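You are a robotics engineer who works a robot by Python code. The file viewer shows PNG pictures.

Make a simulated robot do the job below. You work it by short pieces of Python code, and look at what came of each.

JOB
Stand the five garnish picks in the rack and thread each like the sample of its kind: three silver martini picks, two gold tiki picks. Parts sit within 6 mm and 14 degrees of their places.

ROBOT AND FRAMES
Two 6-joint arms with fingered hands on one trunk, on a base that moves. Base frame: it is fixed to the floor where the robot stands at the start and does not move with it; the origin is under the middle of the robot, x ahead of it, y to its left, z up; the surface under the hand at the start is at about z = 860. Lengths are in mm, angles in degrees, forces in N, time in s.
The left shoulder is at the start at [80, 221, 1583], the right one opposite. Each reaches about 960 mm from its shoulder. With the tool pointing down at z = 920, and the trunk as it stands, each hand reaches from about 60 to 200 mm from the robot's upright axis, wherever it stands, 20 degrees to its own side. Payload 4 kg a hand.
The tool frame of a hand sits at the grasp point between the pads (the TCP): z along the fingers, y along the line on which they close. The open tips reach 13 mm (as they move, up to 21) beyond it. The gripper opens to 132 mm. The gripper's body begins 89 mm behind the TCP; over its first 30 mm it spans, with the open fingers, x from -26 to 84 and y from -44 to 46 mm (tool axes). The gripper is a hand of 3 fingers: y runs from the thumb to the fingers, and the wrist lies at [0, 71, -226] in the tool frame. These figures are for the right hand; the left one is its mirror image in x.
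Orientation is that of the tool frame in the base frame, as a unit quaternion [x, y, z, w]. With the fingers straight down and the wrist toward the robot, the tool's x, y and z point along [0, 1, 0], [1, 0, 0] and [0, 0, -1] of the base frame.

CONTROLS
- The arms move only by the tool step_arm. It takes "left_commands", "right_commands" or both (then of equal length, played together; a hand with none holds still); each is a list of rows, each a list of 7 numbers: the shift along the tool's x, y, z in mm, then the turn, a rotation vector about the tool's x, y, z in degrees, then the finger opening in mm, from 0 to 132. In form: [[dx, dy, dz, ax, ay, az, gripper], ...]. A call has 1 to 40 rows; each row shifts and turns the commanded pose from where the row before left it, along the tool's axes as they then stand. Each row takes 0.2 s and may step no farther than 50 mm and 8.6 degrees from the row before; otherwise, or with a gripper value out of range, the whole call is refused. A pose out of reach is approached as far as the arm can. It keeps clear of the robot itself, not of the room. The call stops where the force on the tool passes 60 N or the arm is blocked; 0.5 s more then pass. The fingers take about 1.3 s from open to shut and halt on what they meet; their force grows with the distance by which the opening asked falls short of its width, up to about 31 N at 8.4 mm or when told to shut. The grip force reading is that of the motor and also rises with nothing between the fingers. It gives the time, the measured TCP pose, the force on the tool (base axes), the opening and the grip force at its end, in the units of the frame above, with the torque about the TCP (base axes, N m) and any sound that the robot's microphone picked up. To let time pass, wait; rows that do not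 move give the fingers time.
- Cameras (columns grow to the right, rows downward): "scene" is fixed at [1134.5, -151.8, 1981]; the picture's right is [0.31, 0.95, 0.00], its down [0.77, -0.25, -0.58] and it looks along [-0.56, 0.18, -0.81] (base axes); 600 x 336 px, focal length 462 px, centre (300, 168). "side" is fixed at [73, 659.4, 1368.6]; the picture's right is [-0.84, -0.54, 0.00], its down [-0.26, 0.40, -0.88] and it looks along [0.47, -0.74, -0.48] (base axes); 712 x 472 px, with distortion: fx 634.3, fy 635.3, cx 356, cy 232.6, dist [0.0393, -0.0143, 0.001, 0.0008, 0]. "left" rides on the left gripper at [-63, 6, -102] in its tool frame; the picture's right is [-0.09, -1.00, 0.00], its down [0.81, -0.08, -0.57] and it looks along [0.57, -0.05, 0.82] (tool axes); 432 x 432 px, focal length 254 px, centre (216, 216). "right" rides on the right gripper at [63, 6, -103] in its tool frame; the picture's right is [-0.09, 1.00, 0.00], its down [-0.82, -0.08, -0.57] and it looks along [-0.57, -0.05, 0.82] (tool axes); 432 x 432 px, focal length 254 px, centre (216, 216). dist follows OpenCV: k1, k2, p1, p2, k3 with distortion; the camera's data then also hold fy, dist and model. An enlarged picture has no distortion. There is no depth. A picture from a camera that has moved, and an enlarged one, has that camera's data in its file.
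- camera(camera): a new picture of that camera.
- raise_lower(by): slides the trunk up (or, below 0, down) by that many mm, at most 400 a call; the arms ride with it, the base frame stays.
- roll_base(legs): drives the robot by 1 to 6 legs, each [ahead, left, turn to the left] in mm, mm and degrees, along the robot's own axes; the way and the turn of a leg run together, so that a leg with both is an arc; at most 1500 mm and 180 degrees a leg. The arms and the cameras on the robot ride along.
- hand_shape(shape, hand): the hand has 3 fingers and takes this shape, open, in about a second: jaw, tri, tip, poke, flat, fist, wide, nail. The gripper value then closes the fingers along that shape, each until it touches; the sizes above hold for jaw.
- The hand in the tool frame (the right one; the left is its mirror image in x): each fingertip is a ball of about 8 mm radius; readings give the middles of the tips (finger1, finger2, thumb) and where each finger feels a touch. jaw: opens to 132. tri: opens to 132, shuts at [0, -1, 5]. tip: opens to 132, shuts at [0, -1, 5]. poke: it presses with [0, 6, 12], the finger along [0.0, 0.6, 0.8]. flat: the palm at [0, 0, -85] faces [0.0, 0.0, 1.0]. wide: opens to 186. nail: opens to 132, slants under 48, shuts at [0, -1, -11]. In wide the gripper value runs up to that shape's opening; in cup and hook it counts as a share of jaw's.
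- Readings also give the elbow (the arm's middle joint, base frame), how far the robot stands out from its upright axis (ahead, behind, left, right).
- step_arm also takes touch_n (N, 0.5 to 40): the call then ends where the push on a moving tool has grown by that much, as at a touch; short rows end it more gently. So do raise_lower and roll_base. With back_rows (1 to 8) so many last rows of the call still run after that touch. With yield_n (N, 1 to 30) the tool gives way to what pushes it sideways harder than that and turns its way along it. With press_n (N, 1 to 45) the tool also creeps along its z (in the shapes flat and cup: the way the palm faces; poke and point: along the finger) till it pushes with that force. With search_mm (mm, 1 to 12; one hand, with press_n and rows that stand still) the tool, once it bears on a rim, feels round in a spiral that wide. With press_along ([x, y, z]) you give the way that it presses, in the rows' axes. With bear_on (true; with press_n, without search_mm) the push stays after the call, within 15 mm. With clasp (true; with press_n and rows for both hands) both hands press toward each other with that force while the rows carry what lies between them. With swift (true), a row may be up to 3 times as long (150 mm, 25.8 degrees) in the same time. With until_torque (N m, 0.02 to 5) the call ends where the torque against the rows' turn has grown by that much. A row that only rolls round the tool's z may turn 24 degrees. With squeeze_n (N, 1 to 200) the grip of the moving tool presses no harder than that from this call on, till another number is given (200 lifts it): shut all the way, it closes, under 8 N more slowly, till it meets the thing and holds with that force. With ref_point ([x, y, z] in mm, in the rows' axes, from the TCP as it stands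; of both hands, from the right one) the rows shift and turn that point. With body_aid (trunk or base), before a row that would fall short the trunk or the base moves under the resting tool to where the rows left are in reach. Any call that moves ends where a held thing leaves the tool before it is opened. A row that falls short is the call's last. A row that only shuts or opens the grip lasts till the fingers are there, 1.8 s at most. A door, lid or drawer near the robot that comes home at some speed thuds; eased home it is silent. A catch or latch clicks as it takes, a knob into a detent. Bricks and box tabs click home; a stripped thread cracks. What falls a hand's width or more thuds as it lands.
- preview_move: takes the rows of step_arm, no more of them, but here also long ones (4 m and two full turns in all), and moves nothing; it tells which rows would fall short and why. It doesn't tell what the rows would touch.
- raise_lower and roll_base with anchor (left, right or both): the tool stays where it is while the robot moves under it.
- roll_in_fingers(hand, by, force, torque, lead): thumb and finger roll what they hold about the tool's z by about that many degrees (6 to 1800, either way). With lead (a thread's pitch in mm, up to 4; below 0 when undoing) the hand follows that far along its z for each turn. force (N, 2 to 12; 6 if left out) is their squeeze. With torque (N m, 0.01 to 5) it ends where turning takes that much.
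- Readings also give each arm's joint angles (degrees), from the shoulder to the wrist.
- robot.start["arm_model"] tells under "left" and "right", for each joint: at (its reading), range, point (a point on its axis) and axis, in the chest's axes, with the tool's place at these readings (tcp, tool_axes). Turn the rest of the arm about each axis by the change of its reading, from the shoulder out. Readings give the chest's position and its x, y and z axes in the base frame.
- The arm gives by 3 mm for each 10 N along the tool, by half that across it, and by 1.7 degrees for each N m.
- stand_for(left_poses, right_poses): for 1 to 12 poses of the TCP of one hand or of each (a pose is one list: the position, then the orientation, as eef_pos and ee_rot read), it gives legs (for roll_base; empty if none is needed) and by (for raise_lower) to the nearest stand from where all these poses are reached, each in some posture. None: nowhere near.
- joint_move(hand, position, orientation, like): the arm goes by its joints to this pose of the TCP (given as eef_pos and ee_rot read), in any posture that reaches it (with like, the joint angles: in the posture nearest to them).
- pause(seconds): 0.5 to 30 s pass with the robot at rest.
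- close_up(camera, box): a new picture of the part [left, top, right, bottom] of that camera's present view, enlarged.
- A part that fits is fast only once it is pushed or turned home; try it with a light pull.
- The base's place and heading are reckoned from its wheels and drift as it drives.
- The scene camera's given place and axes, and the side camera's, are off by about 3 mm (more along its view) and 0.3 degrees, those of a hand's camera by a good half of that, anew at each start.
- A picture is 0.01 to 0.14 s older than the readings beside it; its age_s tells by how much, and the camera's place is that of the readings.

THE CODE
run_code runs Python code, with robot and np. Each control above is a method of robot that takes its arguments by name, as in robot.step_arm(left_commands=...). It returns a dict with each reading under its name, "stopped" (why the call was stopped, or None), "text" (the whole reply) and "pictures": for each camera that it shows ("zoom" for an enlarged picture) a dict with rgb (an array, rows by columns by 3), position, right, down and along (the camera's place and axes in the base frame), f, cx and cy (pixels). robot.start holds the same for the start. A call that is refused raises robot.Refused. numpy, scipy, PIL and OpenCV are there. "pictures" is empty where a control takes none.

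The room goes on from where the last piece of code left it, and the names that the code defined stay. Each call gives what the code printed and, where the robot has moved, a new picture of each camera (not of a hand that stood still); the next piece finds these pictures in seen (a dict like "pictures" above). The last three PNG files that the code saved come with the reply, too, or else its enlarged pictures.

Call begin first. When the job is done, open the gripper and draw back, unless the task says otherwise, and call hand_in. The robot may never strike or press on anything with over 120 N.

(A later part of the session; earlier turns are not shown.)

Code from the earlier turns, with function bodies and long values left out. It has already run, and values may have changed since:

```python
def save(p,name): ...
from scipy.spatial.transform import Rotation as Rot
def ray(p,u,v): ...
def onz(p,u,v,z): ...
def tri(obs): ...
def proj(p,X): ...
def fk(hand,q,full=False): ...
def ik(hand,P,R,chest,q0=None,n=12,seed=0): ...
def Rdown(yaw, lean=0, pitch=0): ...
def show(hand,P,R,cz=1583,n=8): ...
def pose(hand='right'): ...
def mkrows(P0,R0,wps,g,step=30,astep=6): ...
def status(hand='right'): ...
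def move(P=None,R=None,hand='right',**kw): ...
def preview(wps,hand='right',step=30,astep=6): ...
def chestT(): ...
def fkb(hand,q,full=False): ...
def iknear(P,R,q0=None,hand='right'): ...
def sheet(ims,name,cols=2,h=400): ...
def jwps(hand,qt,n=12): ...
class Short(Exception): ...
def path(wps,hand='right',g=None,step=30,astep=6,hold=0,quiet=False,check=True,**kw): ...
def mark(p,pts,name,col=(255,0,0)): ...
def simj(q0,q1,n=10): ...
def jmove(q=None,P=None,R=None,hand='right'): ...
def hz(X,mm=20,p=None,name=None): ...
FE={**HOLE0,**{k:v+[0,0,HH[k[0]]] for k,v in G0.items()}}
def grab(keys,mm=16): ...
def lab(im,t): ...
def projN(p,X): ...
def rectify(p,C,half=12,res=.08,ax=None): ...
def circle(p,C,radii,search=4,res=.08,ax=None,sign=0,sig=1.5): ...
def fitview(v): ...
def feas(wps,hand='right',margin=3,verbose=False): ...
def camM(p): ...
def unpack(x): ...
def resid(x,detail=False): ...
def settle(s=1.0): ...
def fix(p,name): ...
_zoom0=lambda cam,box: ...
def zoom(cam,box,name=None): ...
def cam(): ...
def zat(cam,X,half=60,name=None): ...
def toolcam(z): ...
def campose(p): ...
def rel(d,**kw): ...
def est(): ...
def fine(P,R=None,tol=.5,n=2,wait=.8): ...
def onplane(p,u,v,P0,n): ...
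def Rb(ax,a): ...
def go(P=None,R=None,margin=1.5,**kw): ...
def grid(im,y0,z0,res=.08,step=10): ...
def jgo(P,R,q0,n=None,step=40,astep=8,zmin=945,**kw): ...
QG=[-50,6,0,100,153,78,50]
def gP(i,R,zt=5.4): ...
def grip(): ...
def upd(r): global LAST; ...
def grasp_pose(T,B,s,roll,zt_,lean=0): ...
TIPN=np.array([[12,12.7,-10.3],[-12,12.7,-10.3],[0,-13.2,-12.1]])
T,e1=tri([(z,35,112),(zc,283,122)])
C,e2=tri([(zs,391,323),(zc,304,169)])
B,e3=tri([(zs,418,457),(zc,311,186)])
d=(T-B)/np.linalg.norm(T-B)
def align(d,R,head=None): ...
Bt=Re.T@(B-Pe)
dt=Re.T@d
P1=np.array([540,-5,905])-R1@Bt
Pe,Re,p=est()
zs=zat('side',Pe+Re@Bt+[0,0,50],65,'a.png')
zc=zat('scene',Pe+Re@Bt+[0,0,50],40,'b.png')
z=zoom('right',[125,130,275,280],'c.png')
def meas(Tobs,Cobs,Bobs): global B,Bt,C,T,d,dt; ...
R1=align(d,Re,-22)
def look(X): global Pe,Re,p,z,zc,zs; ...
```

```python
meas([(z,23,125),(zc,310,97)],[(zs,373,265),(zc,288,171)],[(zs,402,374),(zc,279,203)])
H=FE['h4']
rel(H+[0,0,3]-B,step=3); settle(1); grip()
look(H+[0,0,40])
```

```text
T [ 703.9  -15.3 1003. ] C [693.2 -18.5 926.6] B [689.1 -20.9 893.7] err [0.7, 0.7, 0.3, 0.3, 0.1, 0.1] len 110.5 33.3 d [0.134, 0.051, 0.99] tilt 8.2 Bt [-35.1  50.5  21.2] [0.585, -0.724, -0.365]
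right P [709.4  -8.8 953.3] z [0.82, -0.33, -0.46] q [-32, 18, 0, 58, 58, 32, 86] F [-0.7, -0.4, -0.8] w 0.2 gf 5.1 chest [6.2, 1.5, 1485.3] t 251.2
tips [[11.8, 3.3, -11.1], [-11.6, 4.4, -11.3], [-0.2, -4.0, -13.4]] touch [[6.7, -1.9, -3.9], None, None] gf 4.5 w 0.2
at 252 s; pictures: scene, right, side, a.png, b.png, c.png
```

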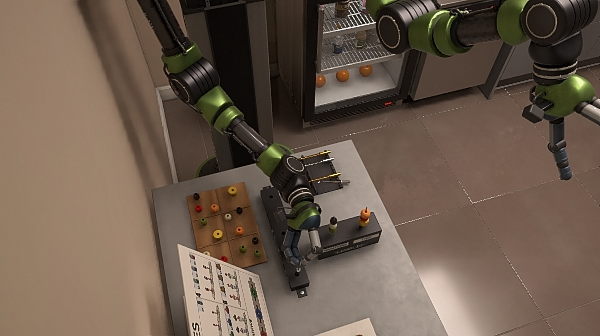

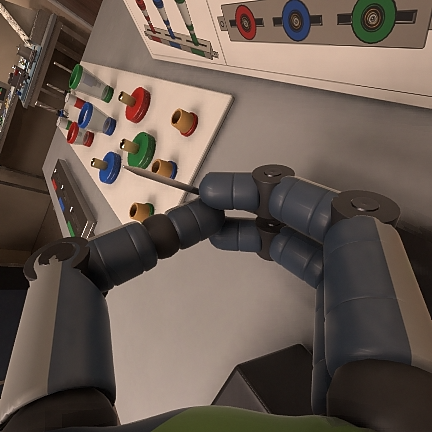

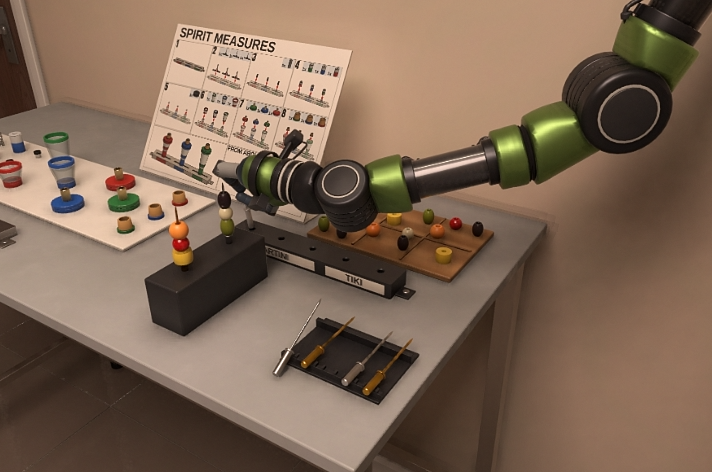

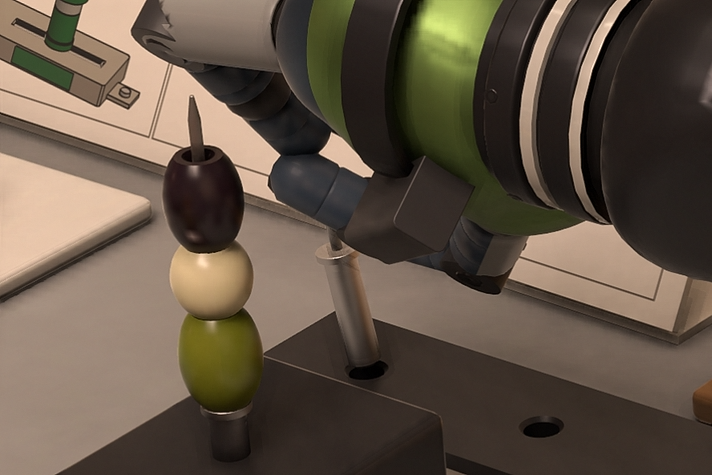

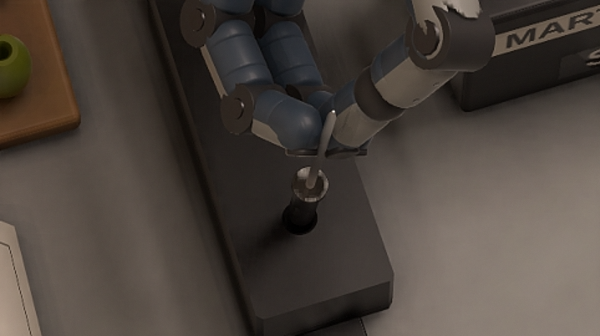

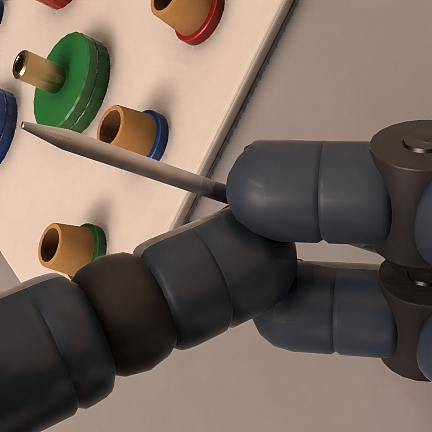

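```python
meas([(z,23,125),(zc,333,110)],[(zs,336,251),(zc,310,183)],[(zs,364,360),(zc,301,215)])
e=H-B
r=rel([e[0],e[1],e[2]-2.8],step=1.5,touch_n=3); grip()
sh=-d[:2]*71
r=rel([sh[0],sh[1],-3],step=1.5,touch_n=3); settle(.6); grip()
look(H+[0,0,40])
```

```text
T [710.6  -9.8 998.7] C [699.8 -13.  921.6] B [695.9 -15.2 888.6] err [0.4, 0.4, 0.4, 0.4, 0.0, 0.0] len 111.2 33.3 d [0.132, 0.049, 0.99] tilt 8.1 Bt [-35.8  51.3  20.7] [0.587, -0.722, -0.367]
right P [708.4  -9.9 946.7] z [0.82, -0.33, -0.46] q [-32, 18, 0, 56, 57, 32, 88] F [0.8, -0.3, 0.2] w 0.2 gf 4.9 chest [6.1, 1.4, 1485.3] t 253.6
tips [[11.8, 3.3, -11.1], [-11.6, 4.4, -11.3], [-0.2, -4.0, -13.4]] touch [[6.7, -2.8, -5.2], None, None] gf 4.9 w 0.2
right P [699.  -13.8 944.2] z [0.82, -0.33, -0.46] q [-32, 16, 0, 58, 57, 32, 87] F [0.0, -0.5, 0.2] w 0.2 gf 4.5 chest [6.1, 1.4, 1485.3] t 255.4
tips [[11.8, 3.3, -11.1], [-11.6, 4.4, -11.3], [-0.2, -4.0, -13.4]] touch [[8.2, -2.7, -5.7], None, [1.9, -2.0, -6.5]] gf 5.9 w 0.2
at 256 s; pictures: scene, right, side, a.png, b.png, c.png
```

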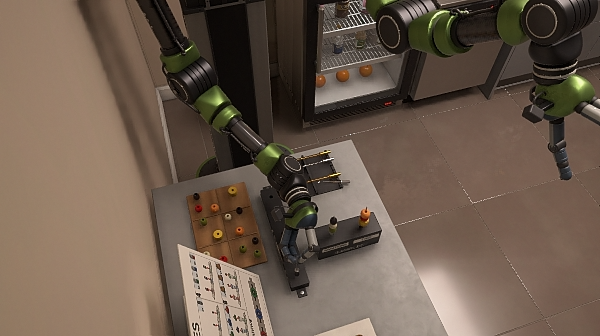

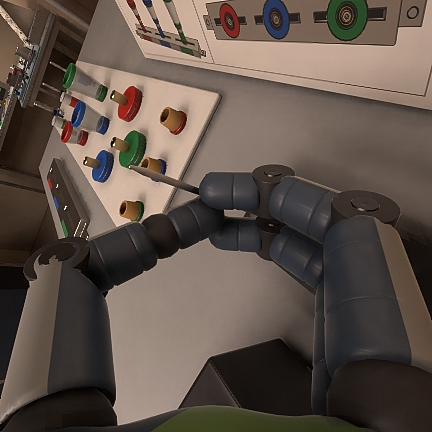

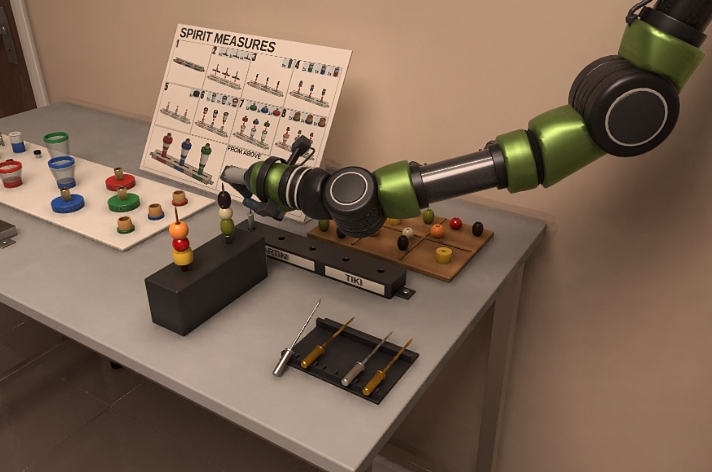

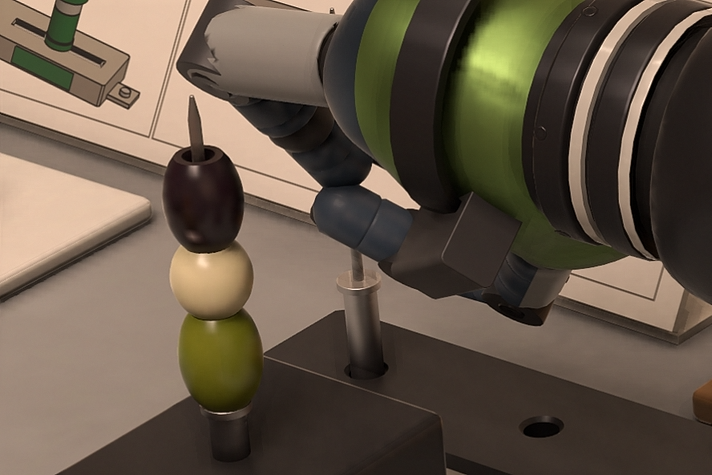

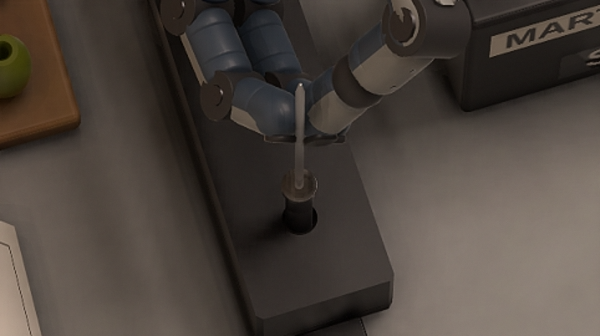

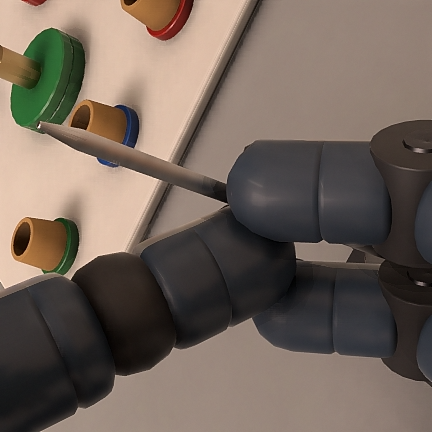

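```python
r=rel([0,0,-13],step=1.5,touch_n=3); settle(.6); grip(); print(LAST['right_mean force'])
look(H+[0,0,40])
```

```text
right P [700.5 -13.4 931.8] z [0.82, -0.33, -0.46] q [-32, 17, 0, 54, 54, 34, 91] F [0.2, 0.0, -0.1] w 0.2 gf 4.9 chest [6.1, 1.4, 1485.3] t 258.3
tips [[11.8, 3.3, -11.1], [-11.6, 4.4, -11.3], [-0.2, -4.0, -13.4]] touch [[7.9, -3.5, -5.8], None, [1.9, -0.9, -6.7]] gf 5.2 w 0.2
[-0.25, 0.03, 0.14]
at 259 s; pictures: scene, right, side, a.png, b.png, c.png
```

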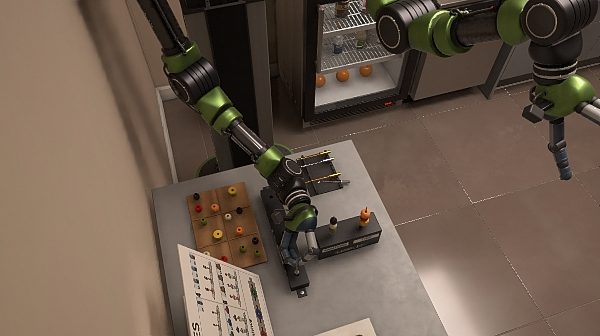

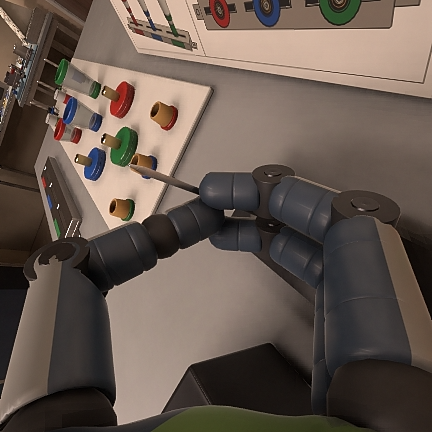

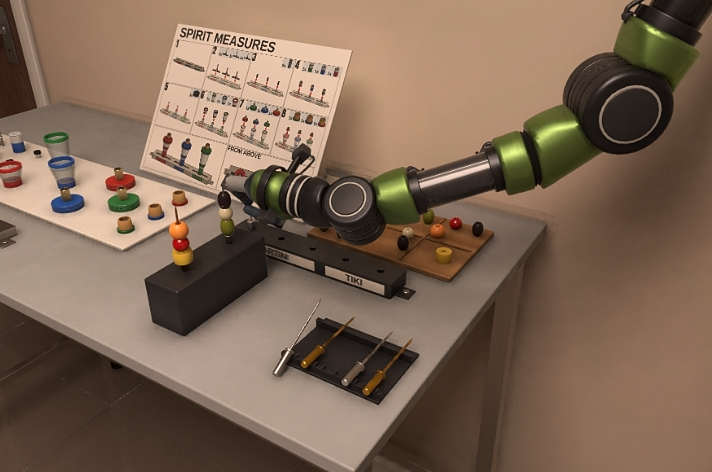

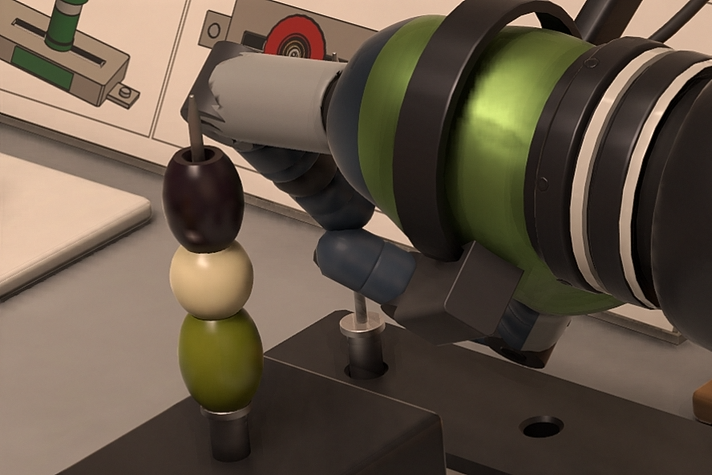

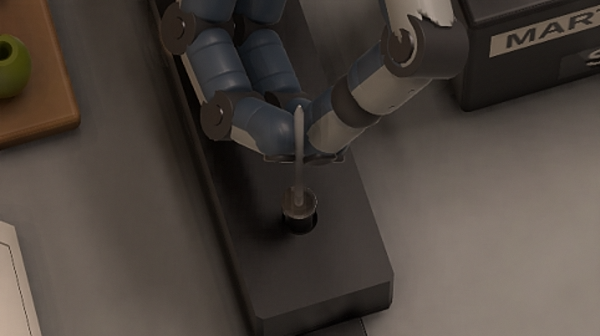

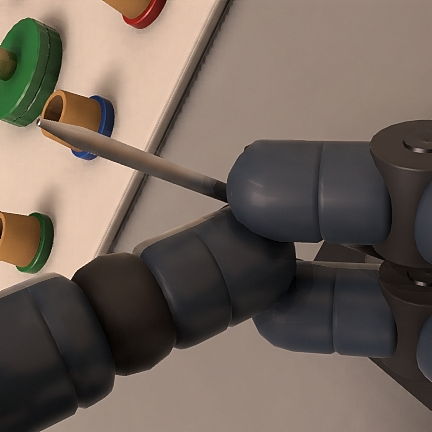

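```python
r=move(g=11); settle(.5); grip()
r=rel([0,0,12],step=3,quiet=True); r=move(g=16,quiet=True); r=rel([0,0,85],step=10); settle(.5)
zs=zat('side',H+[0,0,45],60,'a.png'); zc=zat('scene',H+[0,0,45],40,'b.png')
```

```text
right P [700.5 -13.5 931.8] z [0.82, -0.33, -0.46] q [-32, 17, 0, 54, 54, 34, 91] F [-0.1, 0.1, -0.3] w 10.1 gf 0.1 chest [6.1, 1.4, 1485.3] t 260.0
tips [[11.6, 12.5, -10.1], [-11.9, 12.3, -11.7], [-0.8, -14.0, -11.7]] touch None gf 0.0 w 10.1
right P [ 698.5  -13.3 1027.6] z [0.82, -0.33, -0.46] q [-32, 12, 0, 78, 84, 27, 56] F [-0.2, 0.7, -0.3] w 15.5 gf 0.2 chest [5.9, 1.3, 1485.3] t 264.6
at 265 s; pictures: scene, right, side, a.png, b.png
```

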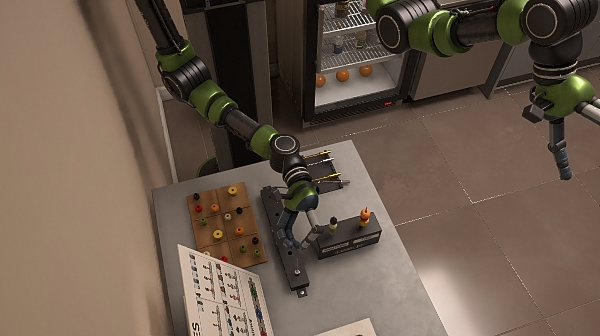

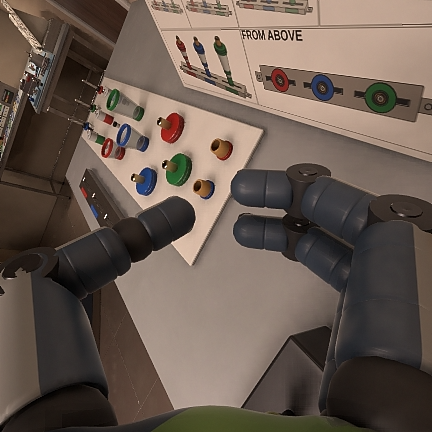

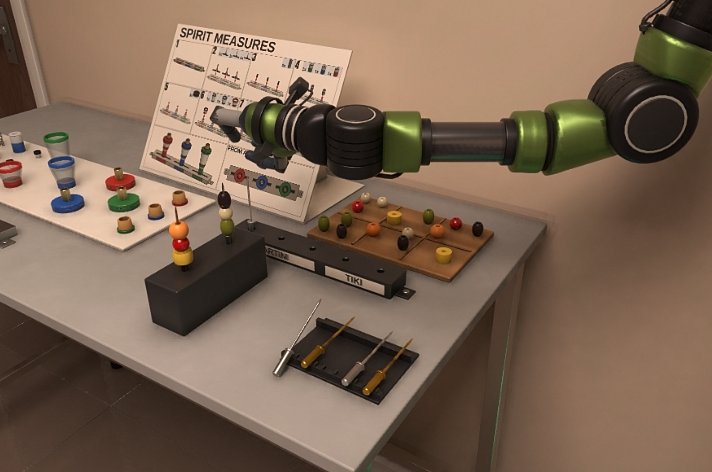

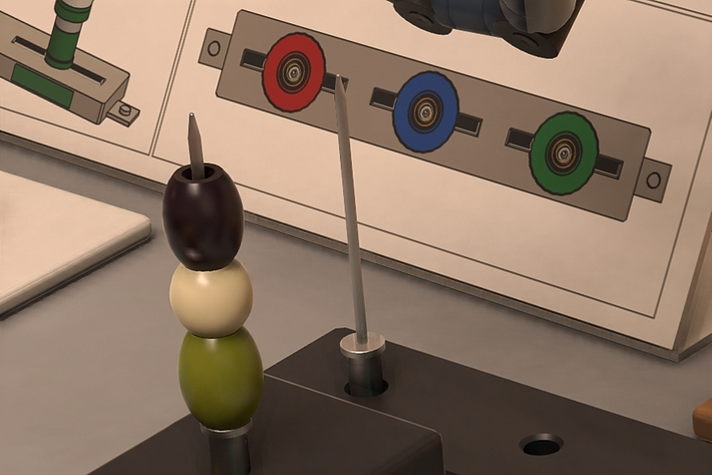

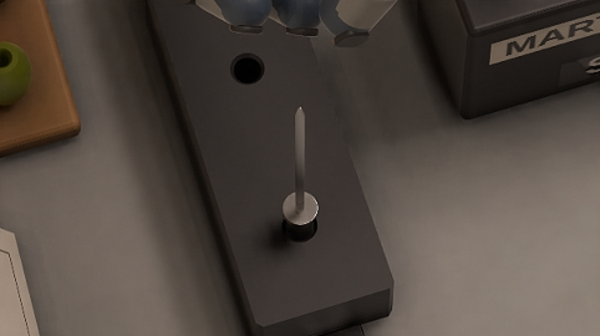

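```python
print(tri([(zs,338,74),(zc,301,107)]),tri([(zs,363,342),(zc,300,207)]))
go([600,-10,1050],None)
T=np.array([377.4,87.7,877.4]);B=np.array([377.3,199.2,877.4])
PG,RG=grasp_pose(T,B,58,9,-6.3)
jgo(PG+[0,-15,100],RG,QG,g=9)
def approach(PG,RG):
    go(PG+[0,0,40],RG,step=15,g=9,quiet=True); go(PG+[0,0,13],RG,step=8,quiet=True)
    Pe,Re,p=fine(PG+[0,0,13],RG,n=1)
    r=rel(PG-Pe,step=3,touch_n=3,quiet=True); settle(.8)
    Pe,Re,p=est()
    if np.abs(PG-Pe).max()>.8: rel((PG-Pe)*.7,quiet=True); settle(.6); Pe,Re,p=est()
    print('target',PG,'at',Pe); grip()
    z=hz(PG+[0,0,8],36,p); pl=[B+(T-B)*f for f in (.3,.52,.7)]
    mark(z,pl+[Pe+Re@t for t in TIPN],'a.png')
    zs_=zat('side',PG+[0,0,10],45); mark(zs_,pl+[Pe+Re@t for t in TIPN],'b.png')
approach(PG,RG)
```

```text
(array([695.3, -15. , 978.3]), [0.061803652323395616, 0.06180365232336194]) (array([695.2, -15.3, 899.8]), [0.04456627385904679, 0.04456627385889158])
right P [ 600.4  -10.4 1051.1] z [0.82, -0.33, -0.46] q [-40, 0, 0, 97, 95, 35, 43] F [-0.1, -0.2, -0.2] w 15.5 gf 0.0 chest [3.2, 0.7, 1486.0] t 266.5
right P [376.4 126.2 971.4] z [-0.16, 0.0, -0.99] q [-53, 9, 0, 102, 156, 91, 48] F [0.2, 0.5, 0.7] w 8.7 gf 0.0 chest [3.3, 1.1, 1486.0] t 269.5
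target [376.4 141.2 871.2] at [376.1 140.5 871.1]
tips [[12.0, 11.8, -11.2], [-12.3, 13.2, -10.9], [-0.1, -12.6, -12.6]] touch None gf 0.1 w 8.7
at 277 s; pictures: scene, right, side, a.png, b.png
```

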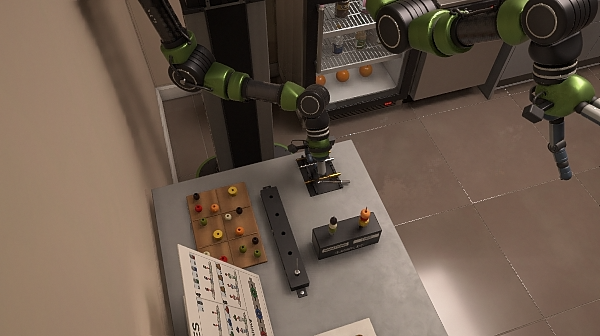

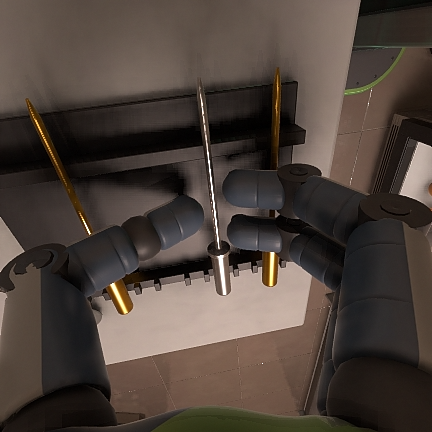

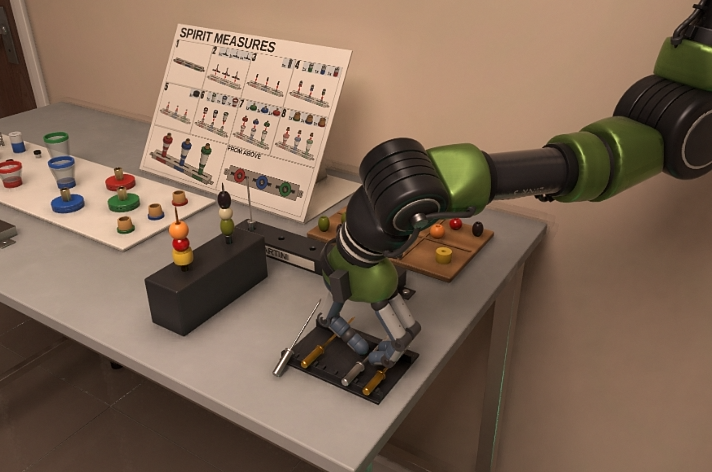

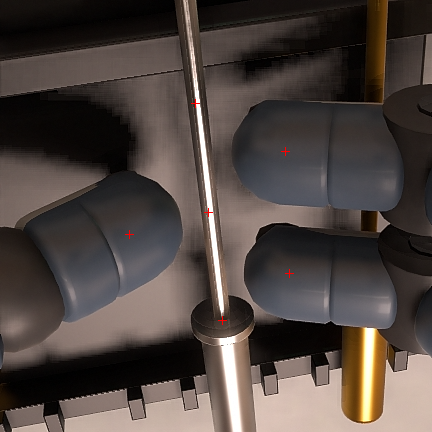

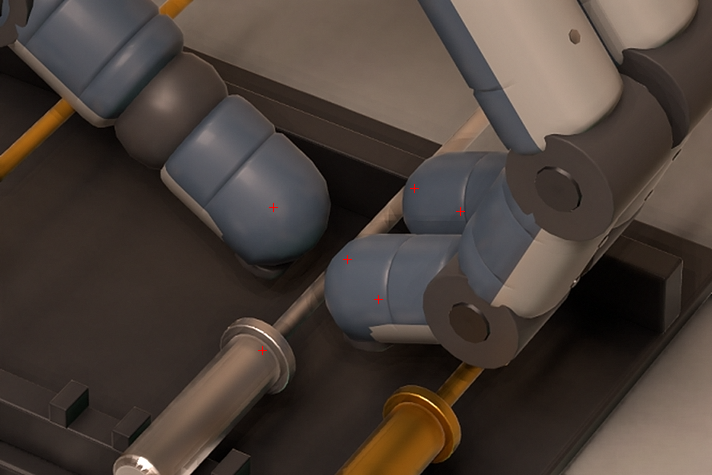

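```python
r=move(g=0,squeeze_n=5,quiet=True); settle(.6); grip()
ims=[]
def snap(t=''): 
    ims.append(lab(zoom('right',[150,65,290,305])['rgb'],t)); grip()
rel([0,0,7],step=2,quiet=True); settle(.6); snap('0')
for i in range(3): settle(4); snap(str(4*i+4))
sheet(ims,'a.png',cols=4,h=432)
print([float(np.abs(ims[0][60:,160:240].astype(int)-im[60:,160:240]).mean()) for im in ims])
```

```text
tips [[11.8, 6.1, -11.1], [-11.6, 6.9, -11.6], [0.0, -5.2, -13.0]] touch [[8.9, 0.5, -5.2], [-12.7, 0.6, -4.8], [0.3, -1.1, -6.8]] gf 4.9 w 0.2
tips [[11.8, 6.1, -11.1], [-11.6, 6.9, -11.6], [0.0, -5.2, -13.0]] touch [[10.0, 0.8, -5.4], [-12.0, 0.0, -5.3], [-0.2, -0.4, -7.1]] gf 5.4 w 0.2
tips [[11.8, 6.1, -11.1], [-11.6, 6.9, -11.6], [0.0, -5.2, -13.0]] touch [[9.9, 1.2, -4.7], [-12.3, 0.5, -4.9], [0.5, 0.0, -6.7]] gf 5.4 w 0.2
tips [[11.8, 6.1, -11.1], [-11.6, 6.9, -11.6], [0.0, -5.2, -13.0]] touch [[10.3, 0.9, -5.1], [-11.9, 1.0, -5.5], [0.9, 0.2, -7.2]] gf 5.3 w 0.2
tips [[11.8, 6.1, -11.1], [-11.6, 6.9, -11.6], [0.0, -5.2, -13.0]] touch [[10.0, 1.0, -4.9], [-12.9, 1.1, -4.4], [-0.6, 0.9, -7.7]] gf 5.1 w 0.2
[0.0, 6.191285842293907, 4.359117383512545, 4.418324372759857]
at 292 s; pictures: scene, right, side, a.png
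```

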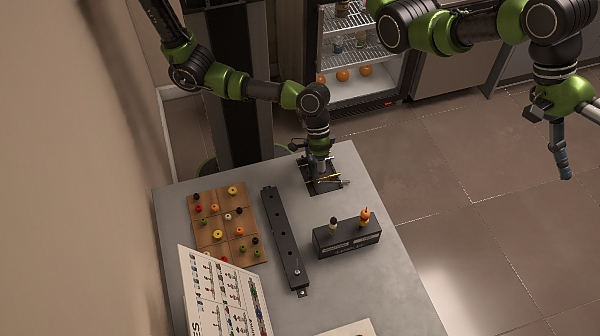

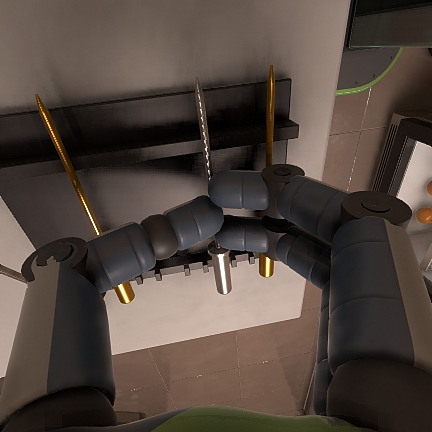

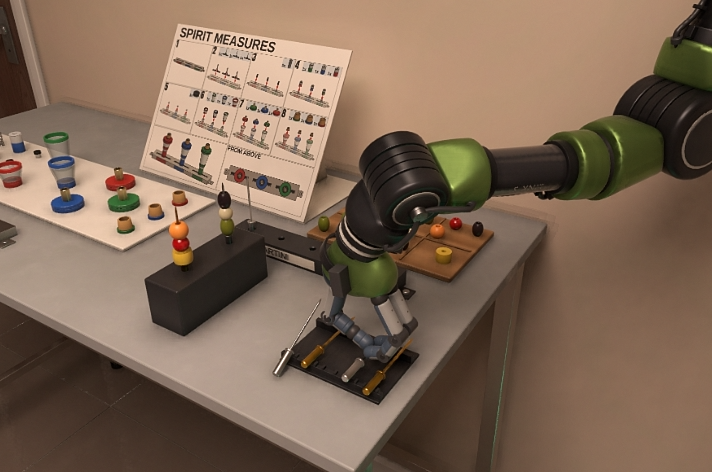

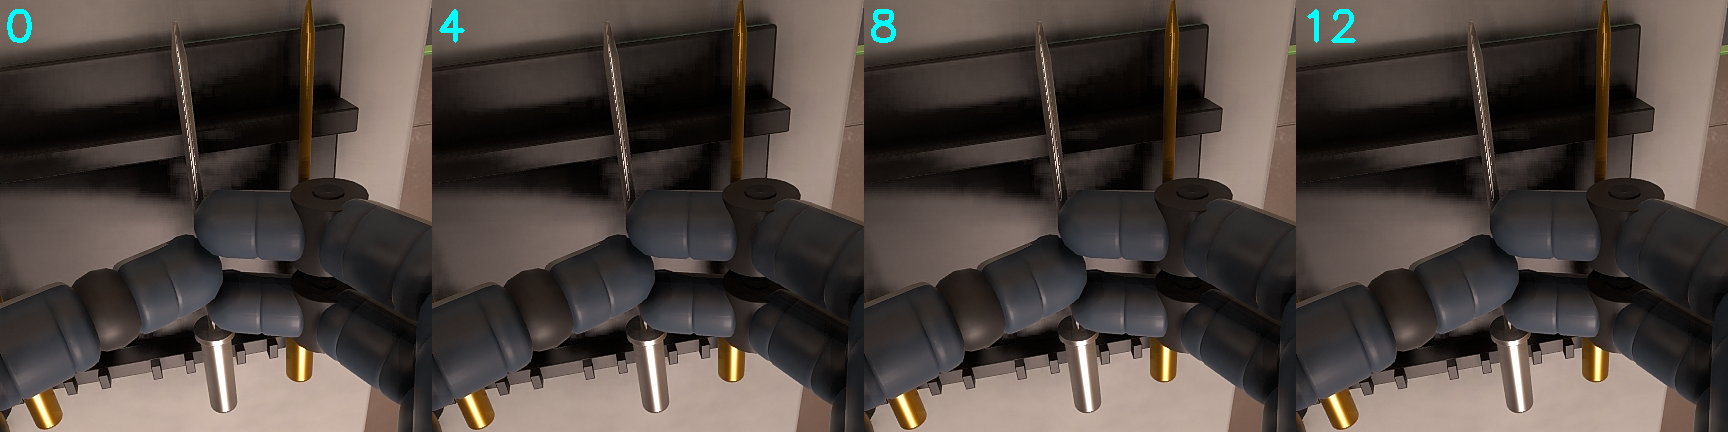

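```python
def turn_wps(RG,P0,P1,yawtot,leantot=88,n=18):
    return [(np.array(P0)+(np.array(P1)-np.array(P0))*s, Rb('z',yawtot*s)@Rb('x',-leantot*s)@RG) for s in np.linspace(0,1,n+1)[1:]]
R0=pose()[1]
W=turn_wps(R0,[520,45,915],[545,20,960],75)
print(np.round(W[-1][1],2).tolist())
wp0=[(pose()[0]+[0,0,30],None),([400,60,915],None),([520,45,915],Rb('z',0)@R0)]
print(feas(wp0+W,margin=1,verbose=True))
```

```text
[[0.03, -0.4, 0.91], [-0.01, -0.91, -0.4], [1.0, -0.0, -0.03]]
[-54, 10, 0, 87, 154, 79, 55]
[-54, 10, 0, 89, 155, 81, 54]
[-50, 6, 0, 94, 156, 81, 49]
[-45, 3, 0, 99, 158, 80, 44]
[-40, 7, 0, 94, 160, 78, 41]
[-37, 12, 0, 88, 161, 75, 38]
[-33, 16, 0, 82, 162, 73, 35]
[-34, 17, 0, 81, 161, 73, 33]
[-35, 18, 0, 80, 160, 74, 31]
[-36, 18, 0, 79, 158, 74, 29]
[-36, 19, 0, 79, 157, 74, 27]
[-37, 19, 0, 78, 155, 74, 26]
[-38, 20, 0, 77, 154, 74, 24]
[-39, 20, 0, 77, 152, 74, 22]
[-40, 20, 0, 76, 150, 74, 21]
[-41, 20, 0, 75, 149, 74, 19]
[-42, 20, 0, 75, 147, 73, 17]
[-42, 20, 0, 75, 145, 73, 16]
[-43, 20, 0, 74, 144, 72, 15]
[-44, 19, 0, 74, 142, 72, 13]
[-45, 19, 0, 74, 140, 71, 12]
[-46, 18, 0, 74, 138, 70, 11]
[-46, 18, 0, 74, 136, 69, 10]
[-47, 17, 0, 74, 134, 68, 9]
[-48, 17, 0, 74, 132, 67, 8]
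[-49, 16, 0, 74, 130, 66, 7]
[-49, 15, 0, 74, 128, 64, 6]
[-50, 14, 0, 75, 126, 63, 6]
[-50, 13, 0, 75, 123, 61, 5]
[-51, 12, 0, 75, 121, 60, 5]
[-51, 11, 0, 75, 118, 58, 5]
[-52, 10, 0, 75, 116, 56, 5]
[-52, 9, 0, 75, 113, 54, 5]
[-52, 8, 0, 75, 110, 52, 6]
[-52, 7, 0, 75, 107, 50, 7]
[-52, 6, 0, 75, 103, 48, 8]
[-52, 5, 0, 75, 99, 46, 10]
[-52, 4, 0, 74, 95, 44, 12]
[-52, 3, 0, 74, 90, 42, 15]
[-51, 2, 0, 73, 85, 41, 18]
[-51, 2, 0, 73, 79, 39, 22]
[-50, 1, 0, 72, 73, 38, 26]
[-49, 0, 0, 71, 65, 37, 32]
True
at 292 s; pictures: none, as the robot has not moved
```

```python
def held3(): 
    t=LAST.get('right_touch'); return t is not None and all(x is not None for x in t)
ims=[]
wp0=[(pose()[0]+[0,0,30],None),([400,60,915],None),([520,45,915],Rb('z',8)@R0)]
path(wp0,step=8,astep=2); snap('0')
W=turn_wps(Rb('z',8)@R0,[520,45,915],[545,20,960],67)
for i in range(0,18,2):
    if not held3(): break
    path(W[i:i+2],step=6,astep=1.7,quiet=True); snap(str(5*i+10))
status()
sheet(ims,'a.png',cols=5,h=340)
```

```text
right P [518.8  45.1 914.5] z [-0.14, -0.05, -0.99] q [-34, 15, 0, 84, 164, 71, 28] F [1.0, 0.3, -0.6] w 0.2 gf 4.9 chest [5.3, 2.3, 1485.7] t 298.9
tips [[11.8, 6.1, -11.1], [-11.6, 6.9, -11.6], [0.0, -5.2, -13.0]] touch [[10.1, 0.7, -5.1], [-12.1, 0.2, -5.5], [0.3, -1.2, -7.0]] gf 4.9 w 0.2
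tips [[11.8, 6.1, -11.1], [-11.6, 6.9, -11.6], [0.0, -5.2, -13.0]] touch [[9.4, 2.5, -4.8], [-11.8, 1.0, -5.8], [-0.1, -1.4, -7.5]] gf 5.4 w 0.2
tips [[11.8, 6.1, -11.1], [-11.6, 6.9, -11.6], [0.0, -5.2, -13.0]] touch [[9.8, 0.7, -4.8], [-12.3, 0.5, -5.0], [-0.1, -1.3, -6.5]] gf 4.8 w 0.2
tips [[11.8, 6.1, -11.1], [-11.6, 6.9, -11.6], [0.0, -5.2, -13.0]] touch [[10.4, 1.0, -5.6], [-11.6, 0.5, -4.6], [0.0, -0.4, -7.6]] gf 5.0 w 0.2
tips [[11.8, 6.1, -11.1], [-11.6, 6.9, -11.6], [0.0, -5.2, -13.0]] touch [[10.2, 1.7, -4.6], [-13.1, 1.1, -5.0], [-0.6, -1.0, -7.2]] gf 4.4 w 0.2
tips [[11.8, 6.1, -11.1], [-11.6, 6.9, -11.6], [0.0, -5.2, -13.0]] touch [[9.4, 0.7, -5.1], [-12.9, 0.5, -5.0], [1.0, -1.2, -5.6]] gf 5.2 w 0.2
tips [[11.8, 6.1, -11.1], [-11.6, 6.9, -11.6], [0.0, -5.2, -13.0]] touch [[10.0, 0.8, -4.8], [-13.2, 0.9, -5.0], [1.1, -0.8, -6.1]] gf 4.9 w 0.2
tips [[11.8, 6.1, -11.1], [-11.6, 6.9, -11.6], [0.0, -5.2, -13.0]] touch [[10.4, 1.4, -5.3], [-13.3, 0.4, -5.1], [1.1, -1.4, -6.3]] gf 5.6 w 0.2
tips [[11.8, 6.1, -11.1], [-11.6, 6.9, -11.6], [0.0, -5.2, -13.0]] touch [[10.7, 1.5, -5.6], [-12.8, 0.6, -5.8], [0.7, -1.7, -6.3]] gf 5.1 w 0.2
tips [[11.8, 6.1, -11.1], [-11.6, 6.9, -11.6], [0.0, -5.2, -13.0]] touch [[9.2, 0.8, -5.1], [-11.8, 0.2, -5.7], [-1.0, -0.3, -5.3]] gf 5.0 w 0.2
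right P [545.7  19.9 957.4] z [0.85, -0.52, -0.01] q [-52, 4, 0, 68, 78, 44, 15] F [0.2, -0.3, -0.3] w 0.2 gf 5.0 chest [4.3, 0.8, 1484.7] t 317.3
at 317 s; pictures: scene, right, side, a.png
```

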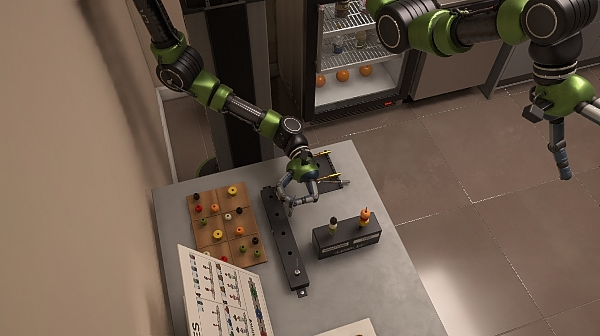

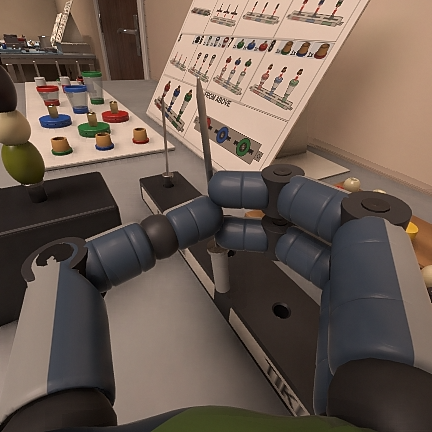

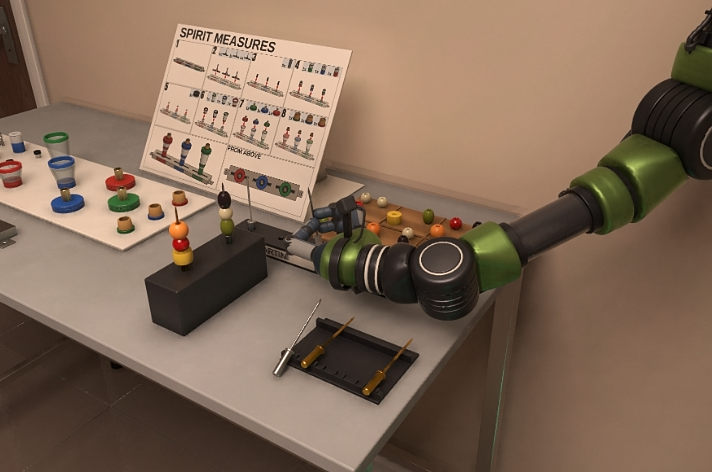

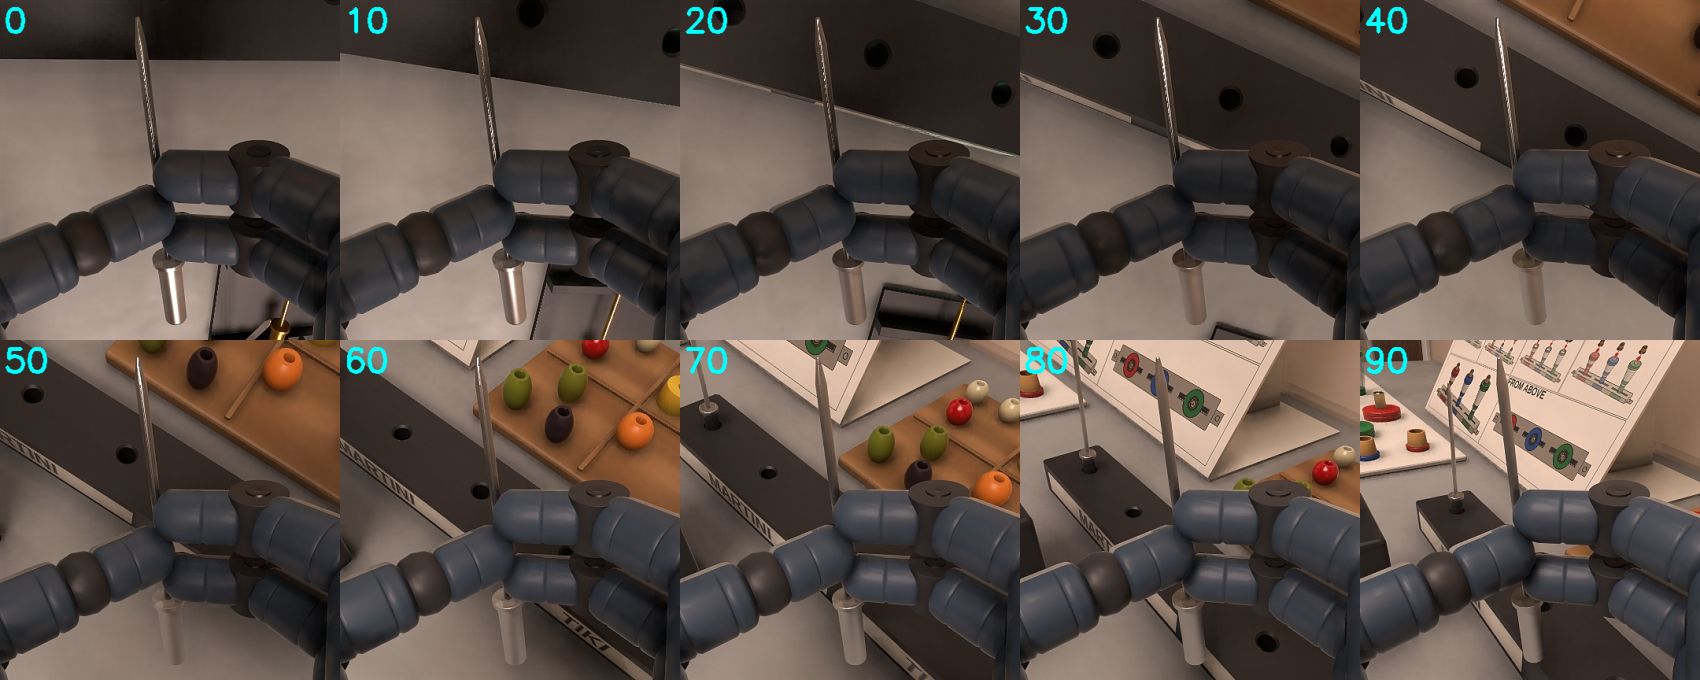

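```python
Bt=np.array([-58,0,-6.]); H=FE['h2']
R1=align(pose()[1][:,0],pose()[1],-30); R1=R1@Rb('y',-1.5)
go(H+[0,0,8]-R1@Bt,R1,step=5,astep=1.5); settle(.8); grip()
def look(X,hb=[150,65,290,305]):
    global Pe,Re,p,zs,zc,z
    Pe,Re,p=est()
    zs=zat('side',X,62,'a.png'); zc=zat('scene',X,40,'b.png'); z=zoom('right',hb,'c.png')
look(H+[0,0,55])
```

```text
right P [583.5 -19.5 952.7] z [0.86, -0.51, -0.03] q [-43, 4, 0, 66, 64, 38, 33] F [0.2, 0.3, -0.3] w 0.2 gf 5.5 chest [4.4, 0.7, 1484.7] t 320.1
tips [[11.8, 6.1, -11.1], [-11.6, 6.9, -11.6], [0.0, -5.2, -13.0]] touch [[8.7, 1.2, -5.3], [-12.4, 1.5, -5.9], [-1.4, -0.1, -5.6]] gf 4.8 w 0.2
at 321 s; pictures: scene, right, side, a.png, b.png, c.png
```

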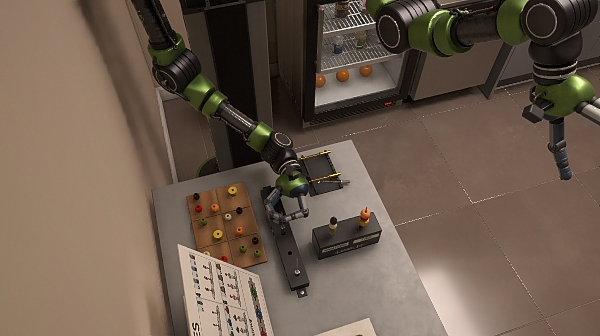

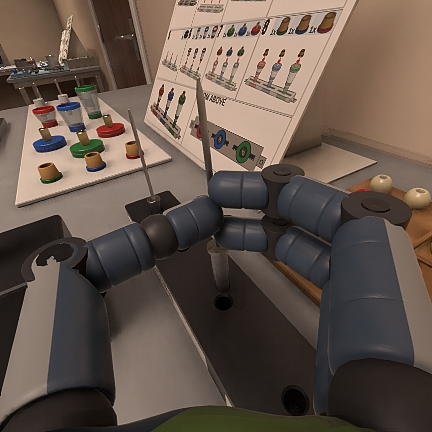

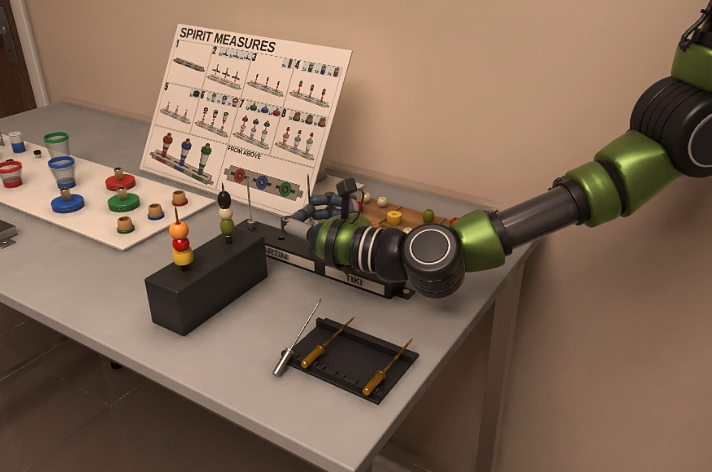

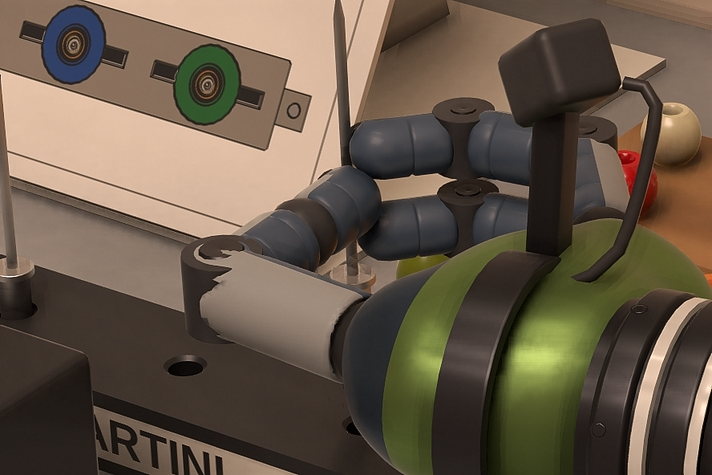

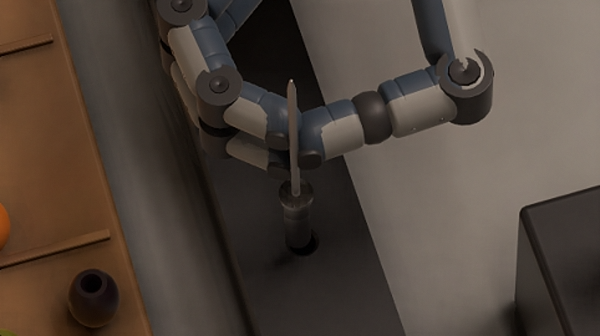

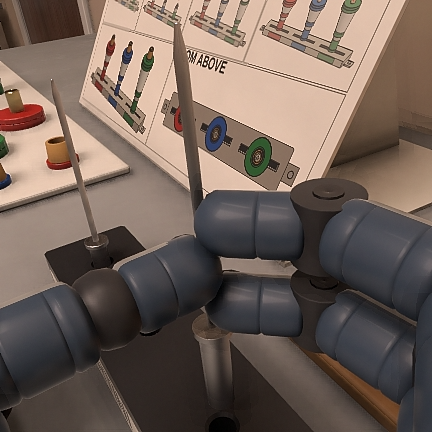

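```python
def meas2(Tobs,Cobs):
    global T,C,B,d,Bt,dt
    C,e2=tri(Cobs); T,e1=tri(Tobs); d=(T-C)/np.linalg.norm(T-C); B=C-33.3*d; Bt=Re.T@(B-Pe); dt=Re.T@d
    print('T',T,'C',C,'B',B,'err',np.round(e1+e2,1).tolist(),'len %.1f'%np.linalg.norm(T-C),'d',np.round(d,3).tolist(),'tilt %.1f'%np.degrees(np.arccos(d[2])),'Bt',Bt,np.round(dt,3).tolist())
meas2([(z,176,24),(zc,291,79)],[(z,211,325),(zc,296,194),(zs,352,275)])
print('hole in hand cam',onz(z,223,423,H[2]),'scene',onz(zc,302,242,H[2]))
rel(H+[0,0,2]-B,step=2); settle(.8)
Pe,Re,p=est(); z=hz(H+[0,0,4],14,p,'a.png'); zc=zat('scene',H+[0,0,10],22,'b.png')
```

```text
T [ 579.2  -17.8 1007.1] C [579.3 -18.1 928.6] B [579.3 -18.2 895.3] err [0.5, 0.5, 0.6, 0.3, 0.4] len 78.5 d [-0.001, 0.003, 1.0] tilt 0.2 Bt [-57.8  -0.1  -3. ] [1.0, 0.001, -0.028]
hole in hand cam [576.3 -17.5 885.8] scene [575.7 -15.7 885.8]
right P [579.5 -17.4 945.8] z [0.86, -0.51, -0.03] q [-44, 4, 0, 65, 63, 39, 34] F [0.3, 0.3, 0.0] w 0.2 gf 5.2 chest [4.4, 0.7, 1484.7] t 322.3
at 323 s; pictures: scene, right, side, a.png, b.png
```

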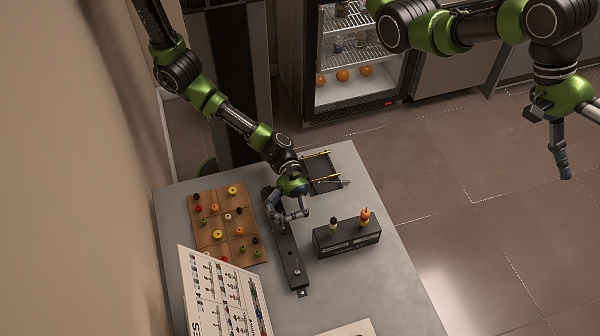

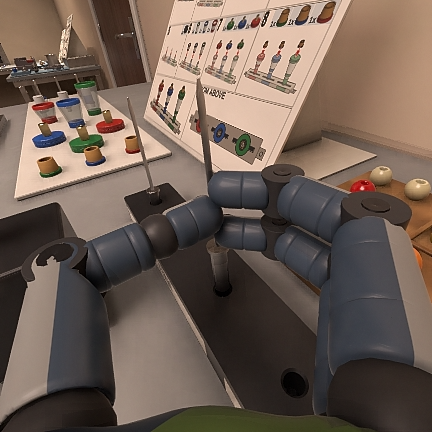

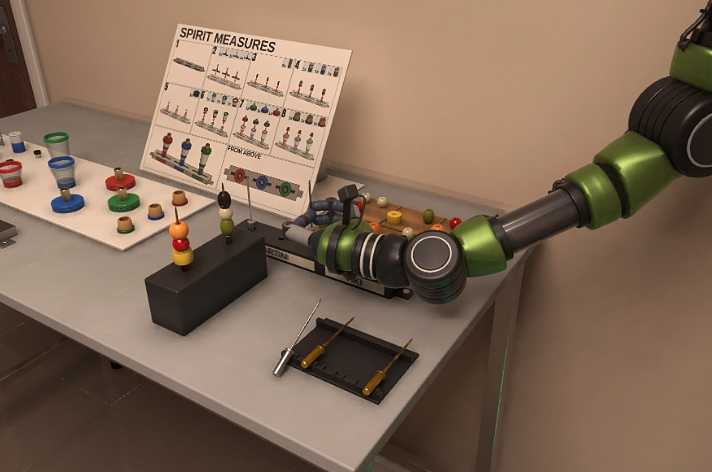

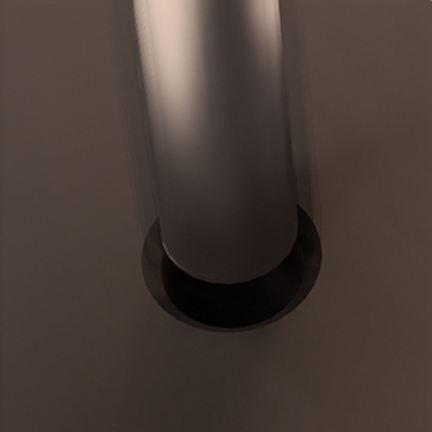

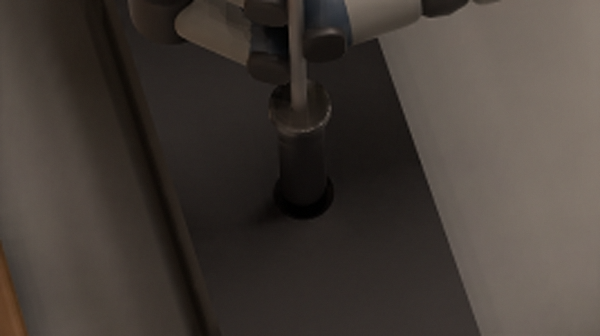

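```python
r=rel([0,0,-16],step=1.5,touch_n=3); settle(.5); grip(); print(LAST['right_mean force'])
z=zoom('right',[150,65,290,305],'a.png')
r=move(g=10,quiet=True); settle(.6); grip()
z=zoom('right',[150,65,290,305],'b.png'); zc=zat('scene',H+[0,0,45],40,'c.png')
```

```text
right P [578.9 -15.9 928.7] z [0.86, -0.51, -0.03] q [-44, 6, 0, 59, 60, 41, 39] F [1.2, -0.8, -1.0] w 0.2 gf 5.0 chest [4.4, 0.7, 1484.7] t 325.7
tips [[11.8, 6.1, -11.1], [-12.0, 6.4, -10.3], [0.0, -5.2, -13.0]] touch [[7.2, 1.2, -5.0], [-14.0, 1.4, -5.1], [-1.7, -0.9, -5.1]] gf 5.0 w 0.2
[0.27, -0.65, -0.02]
tips [[11.8, 13.2, -10.3], [-12.6, 12.5, -10.3], [0.1, -14.3, -12.1]] touch None gf 0.1 w 9.6
at 328 s; pictures: scene, right, side, a.png, b.png, c.png
```

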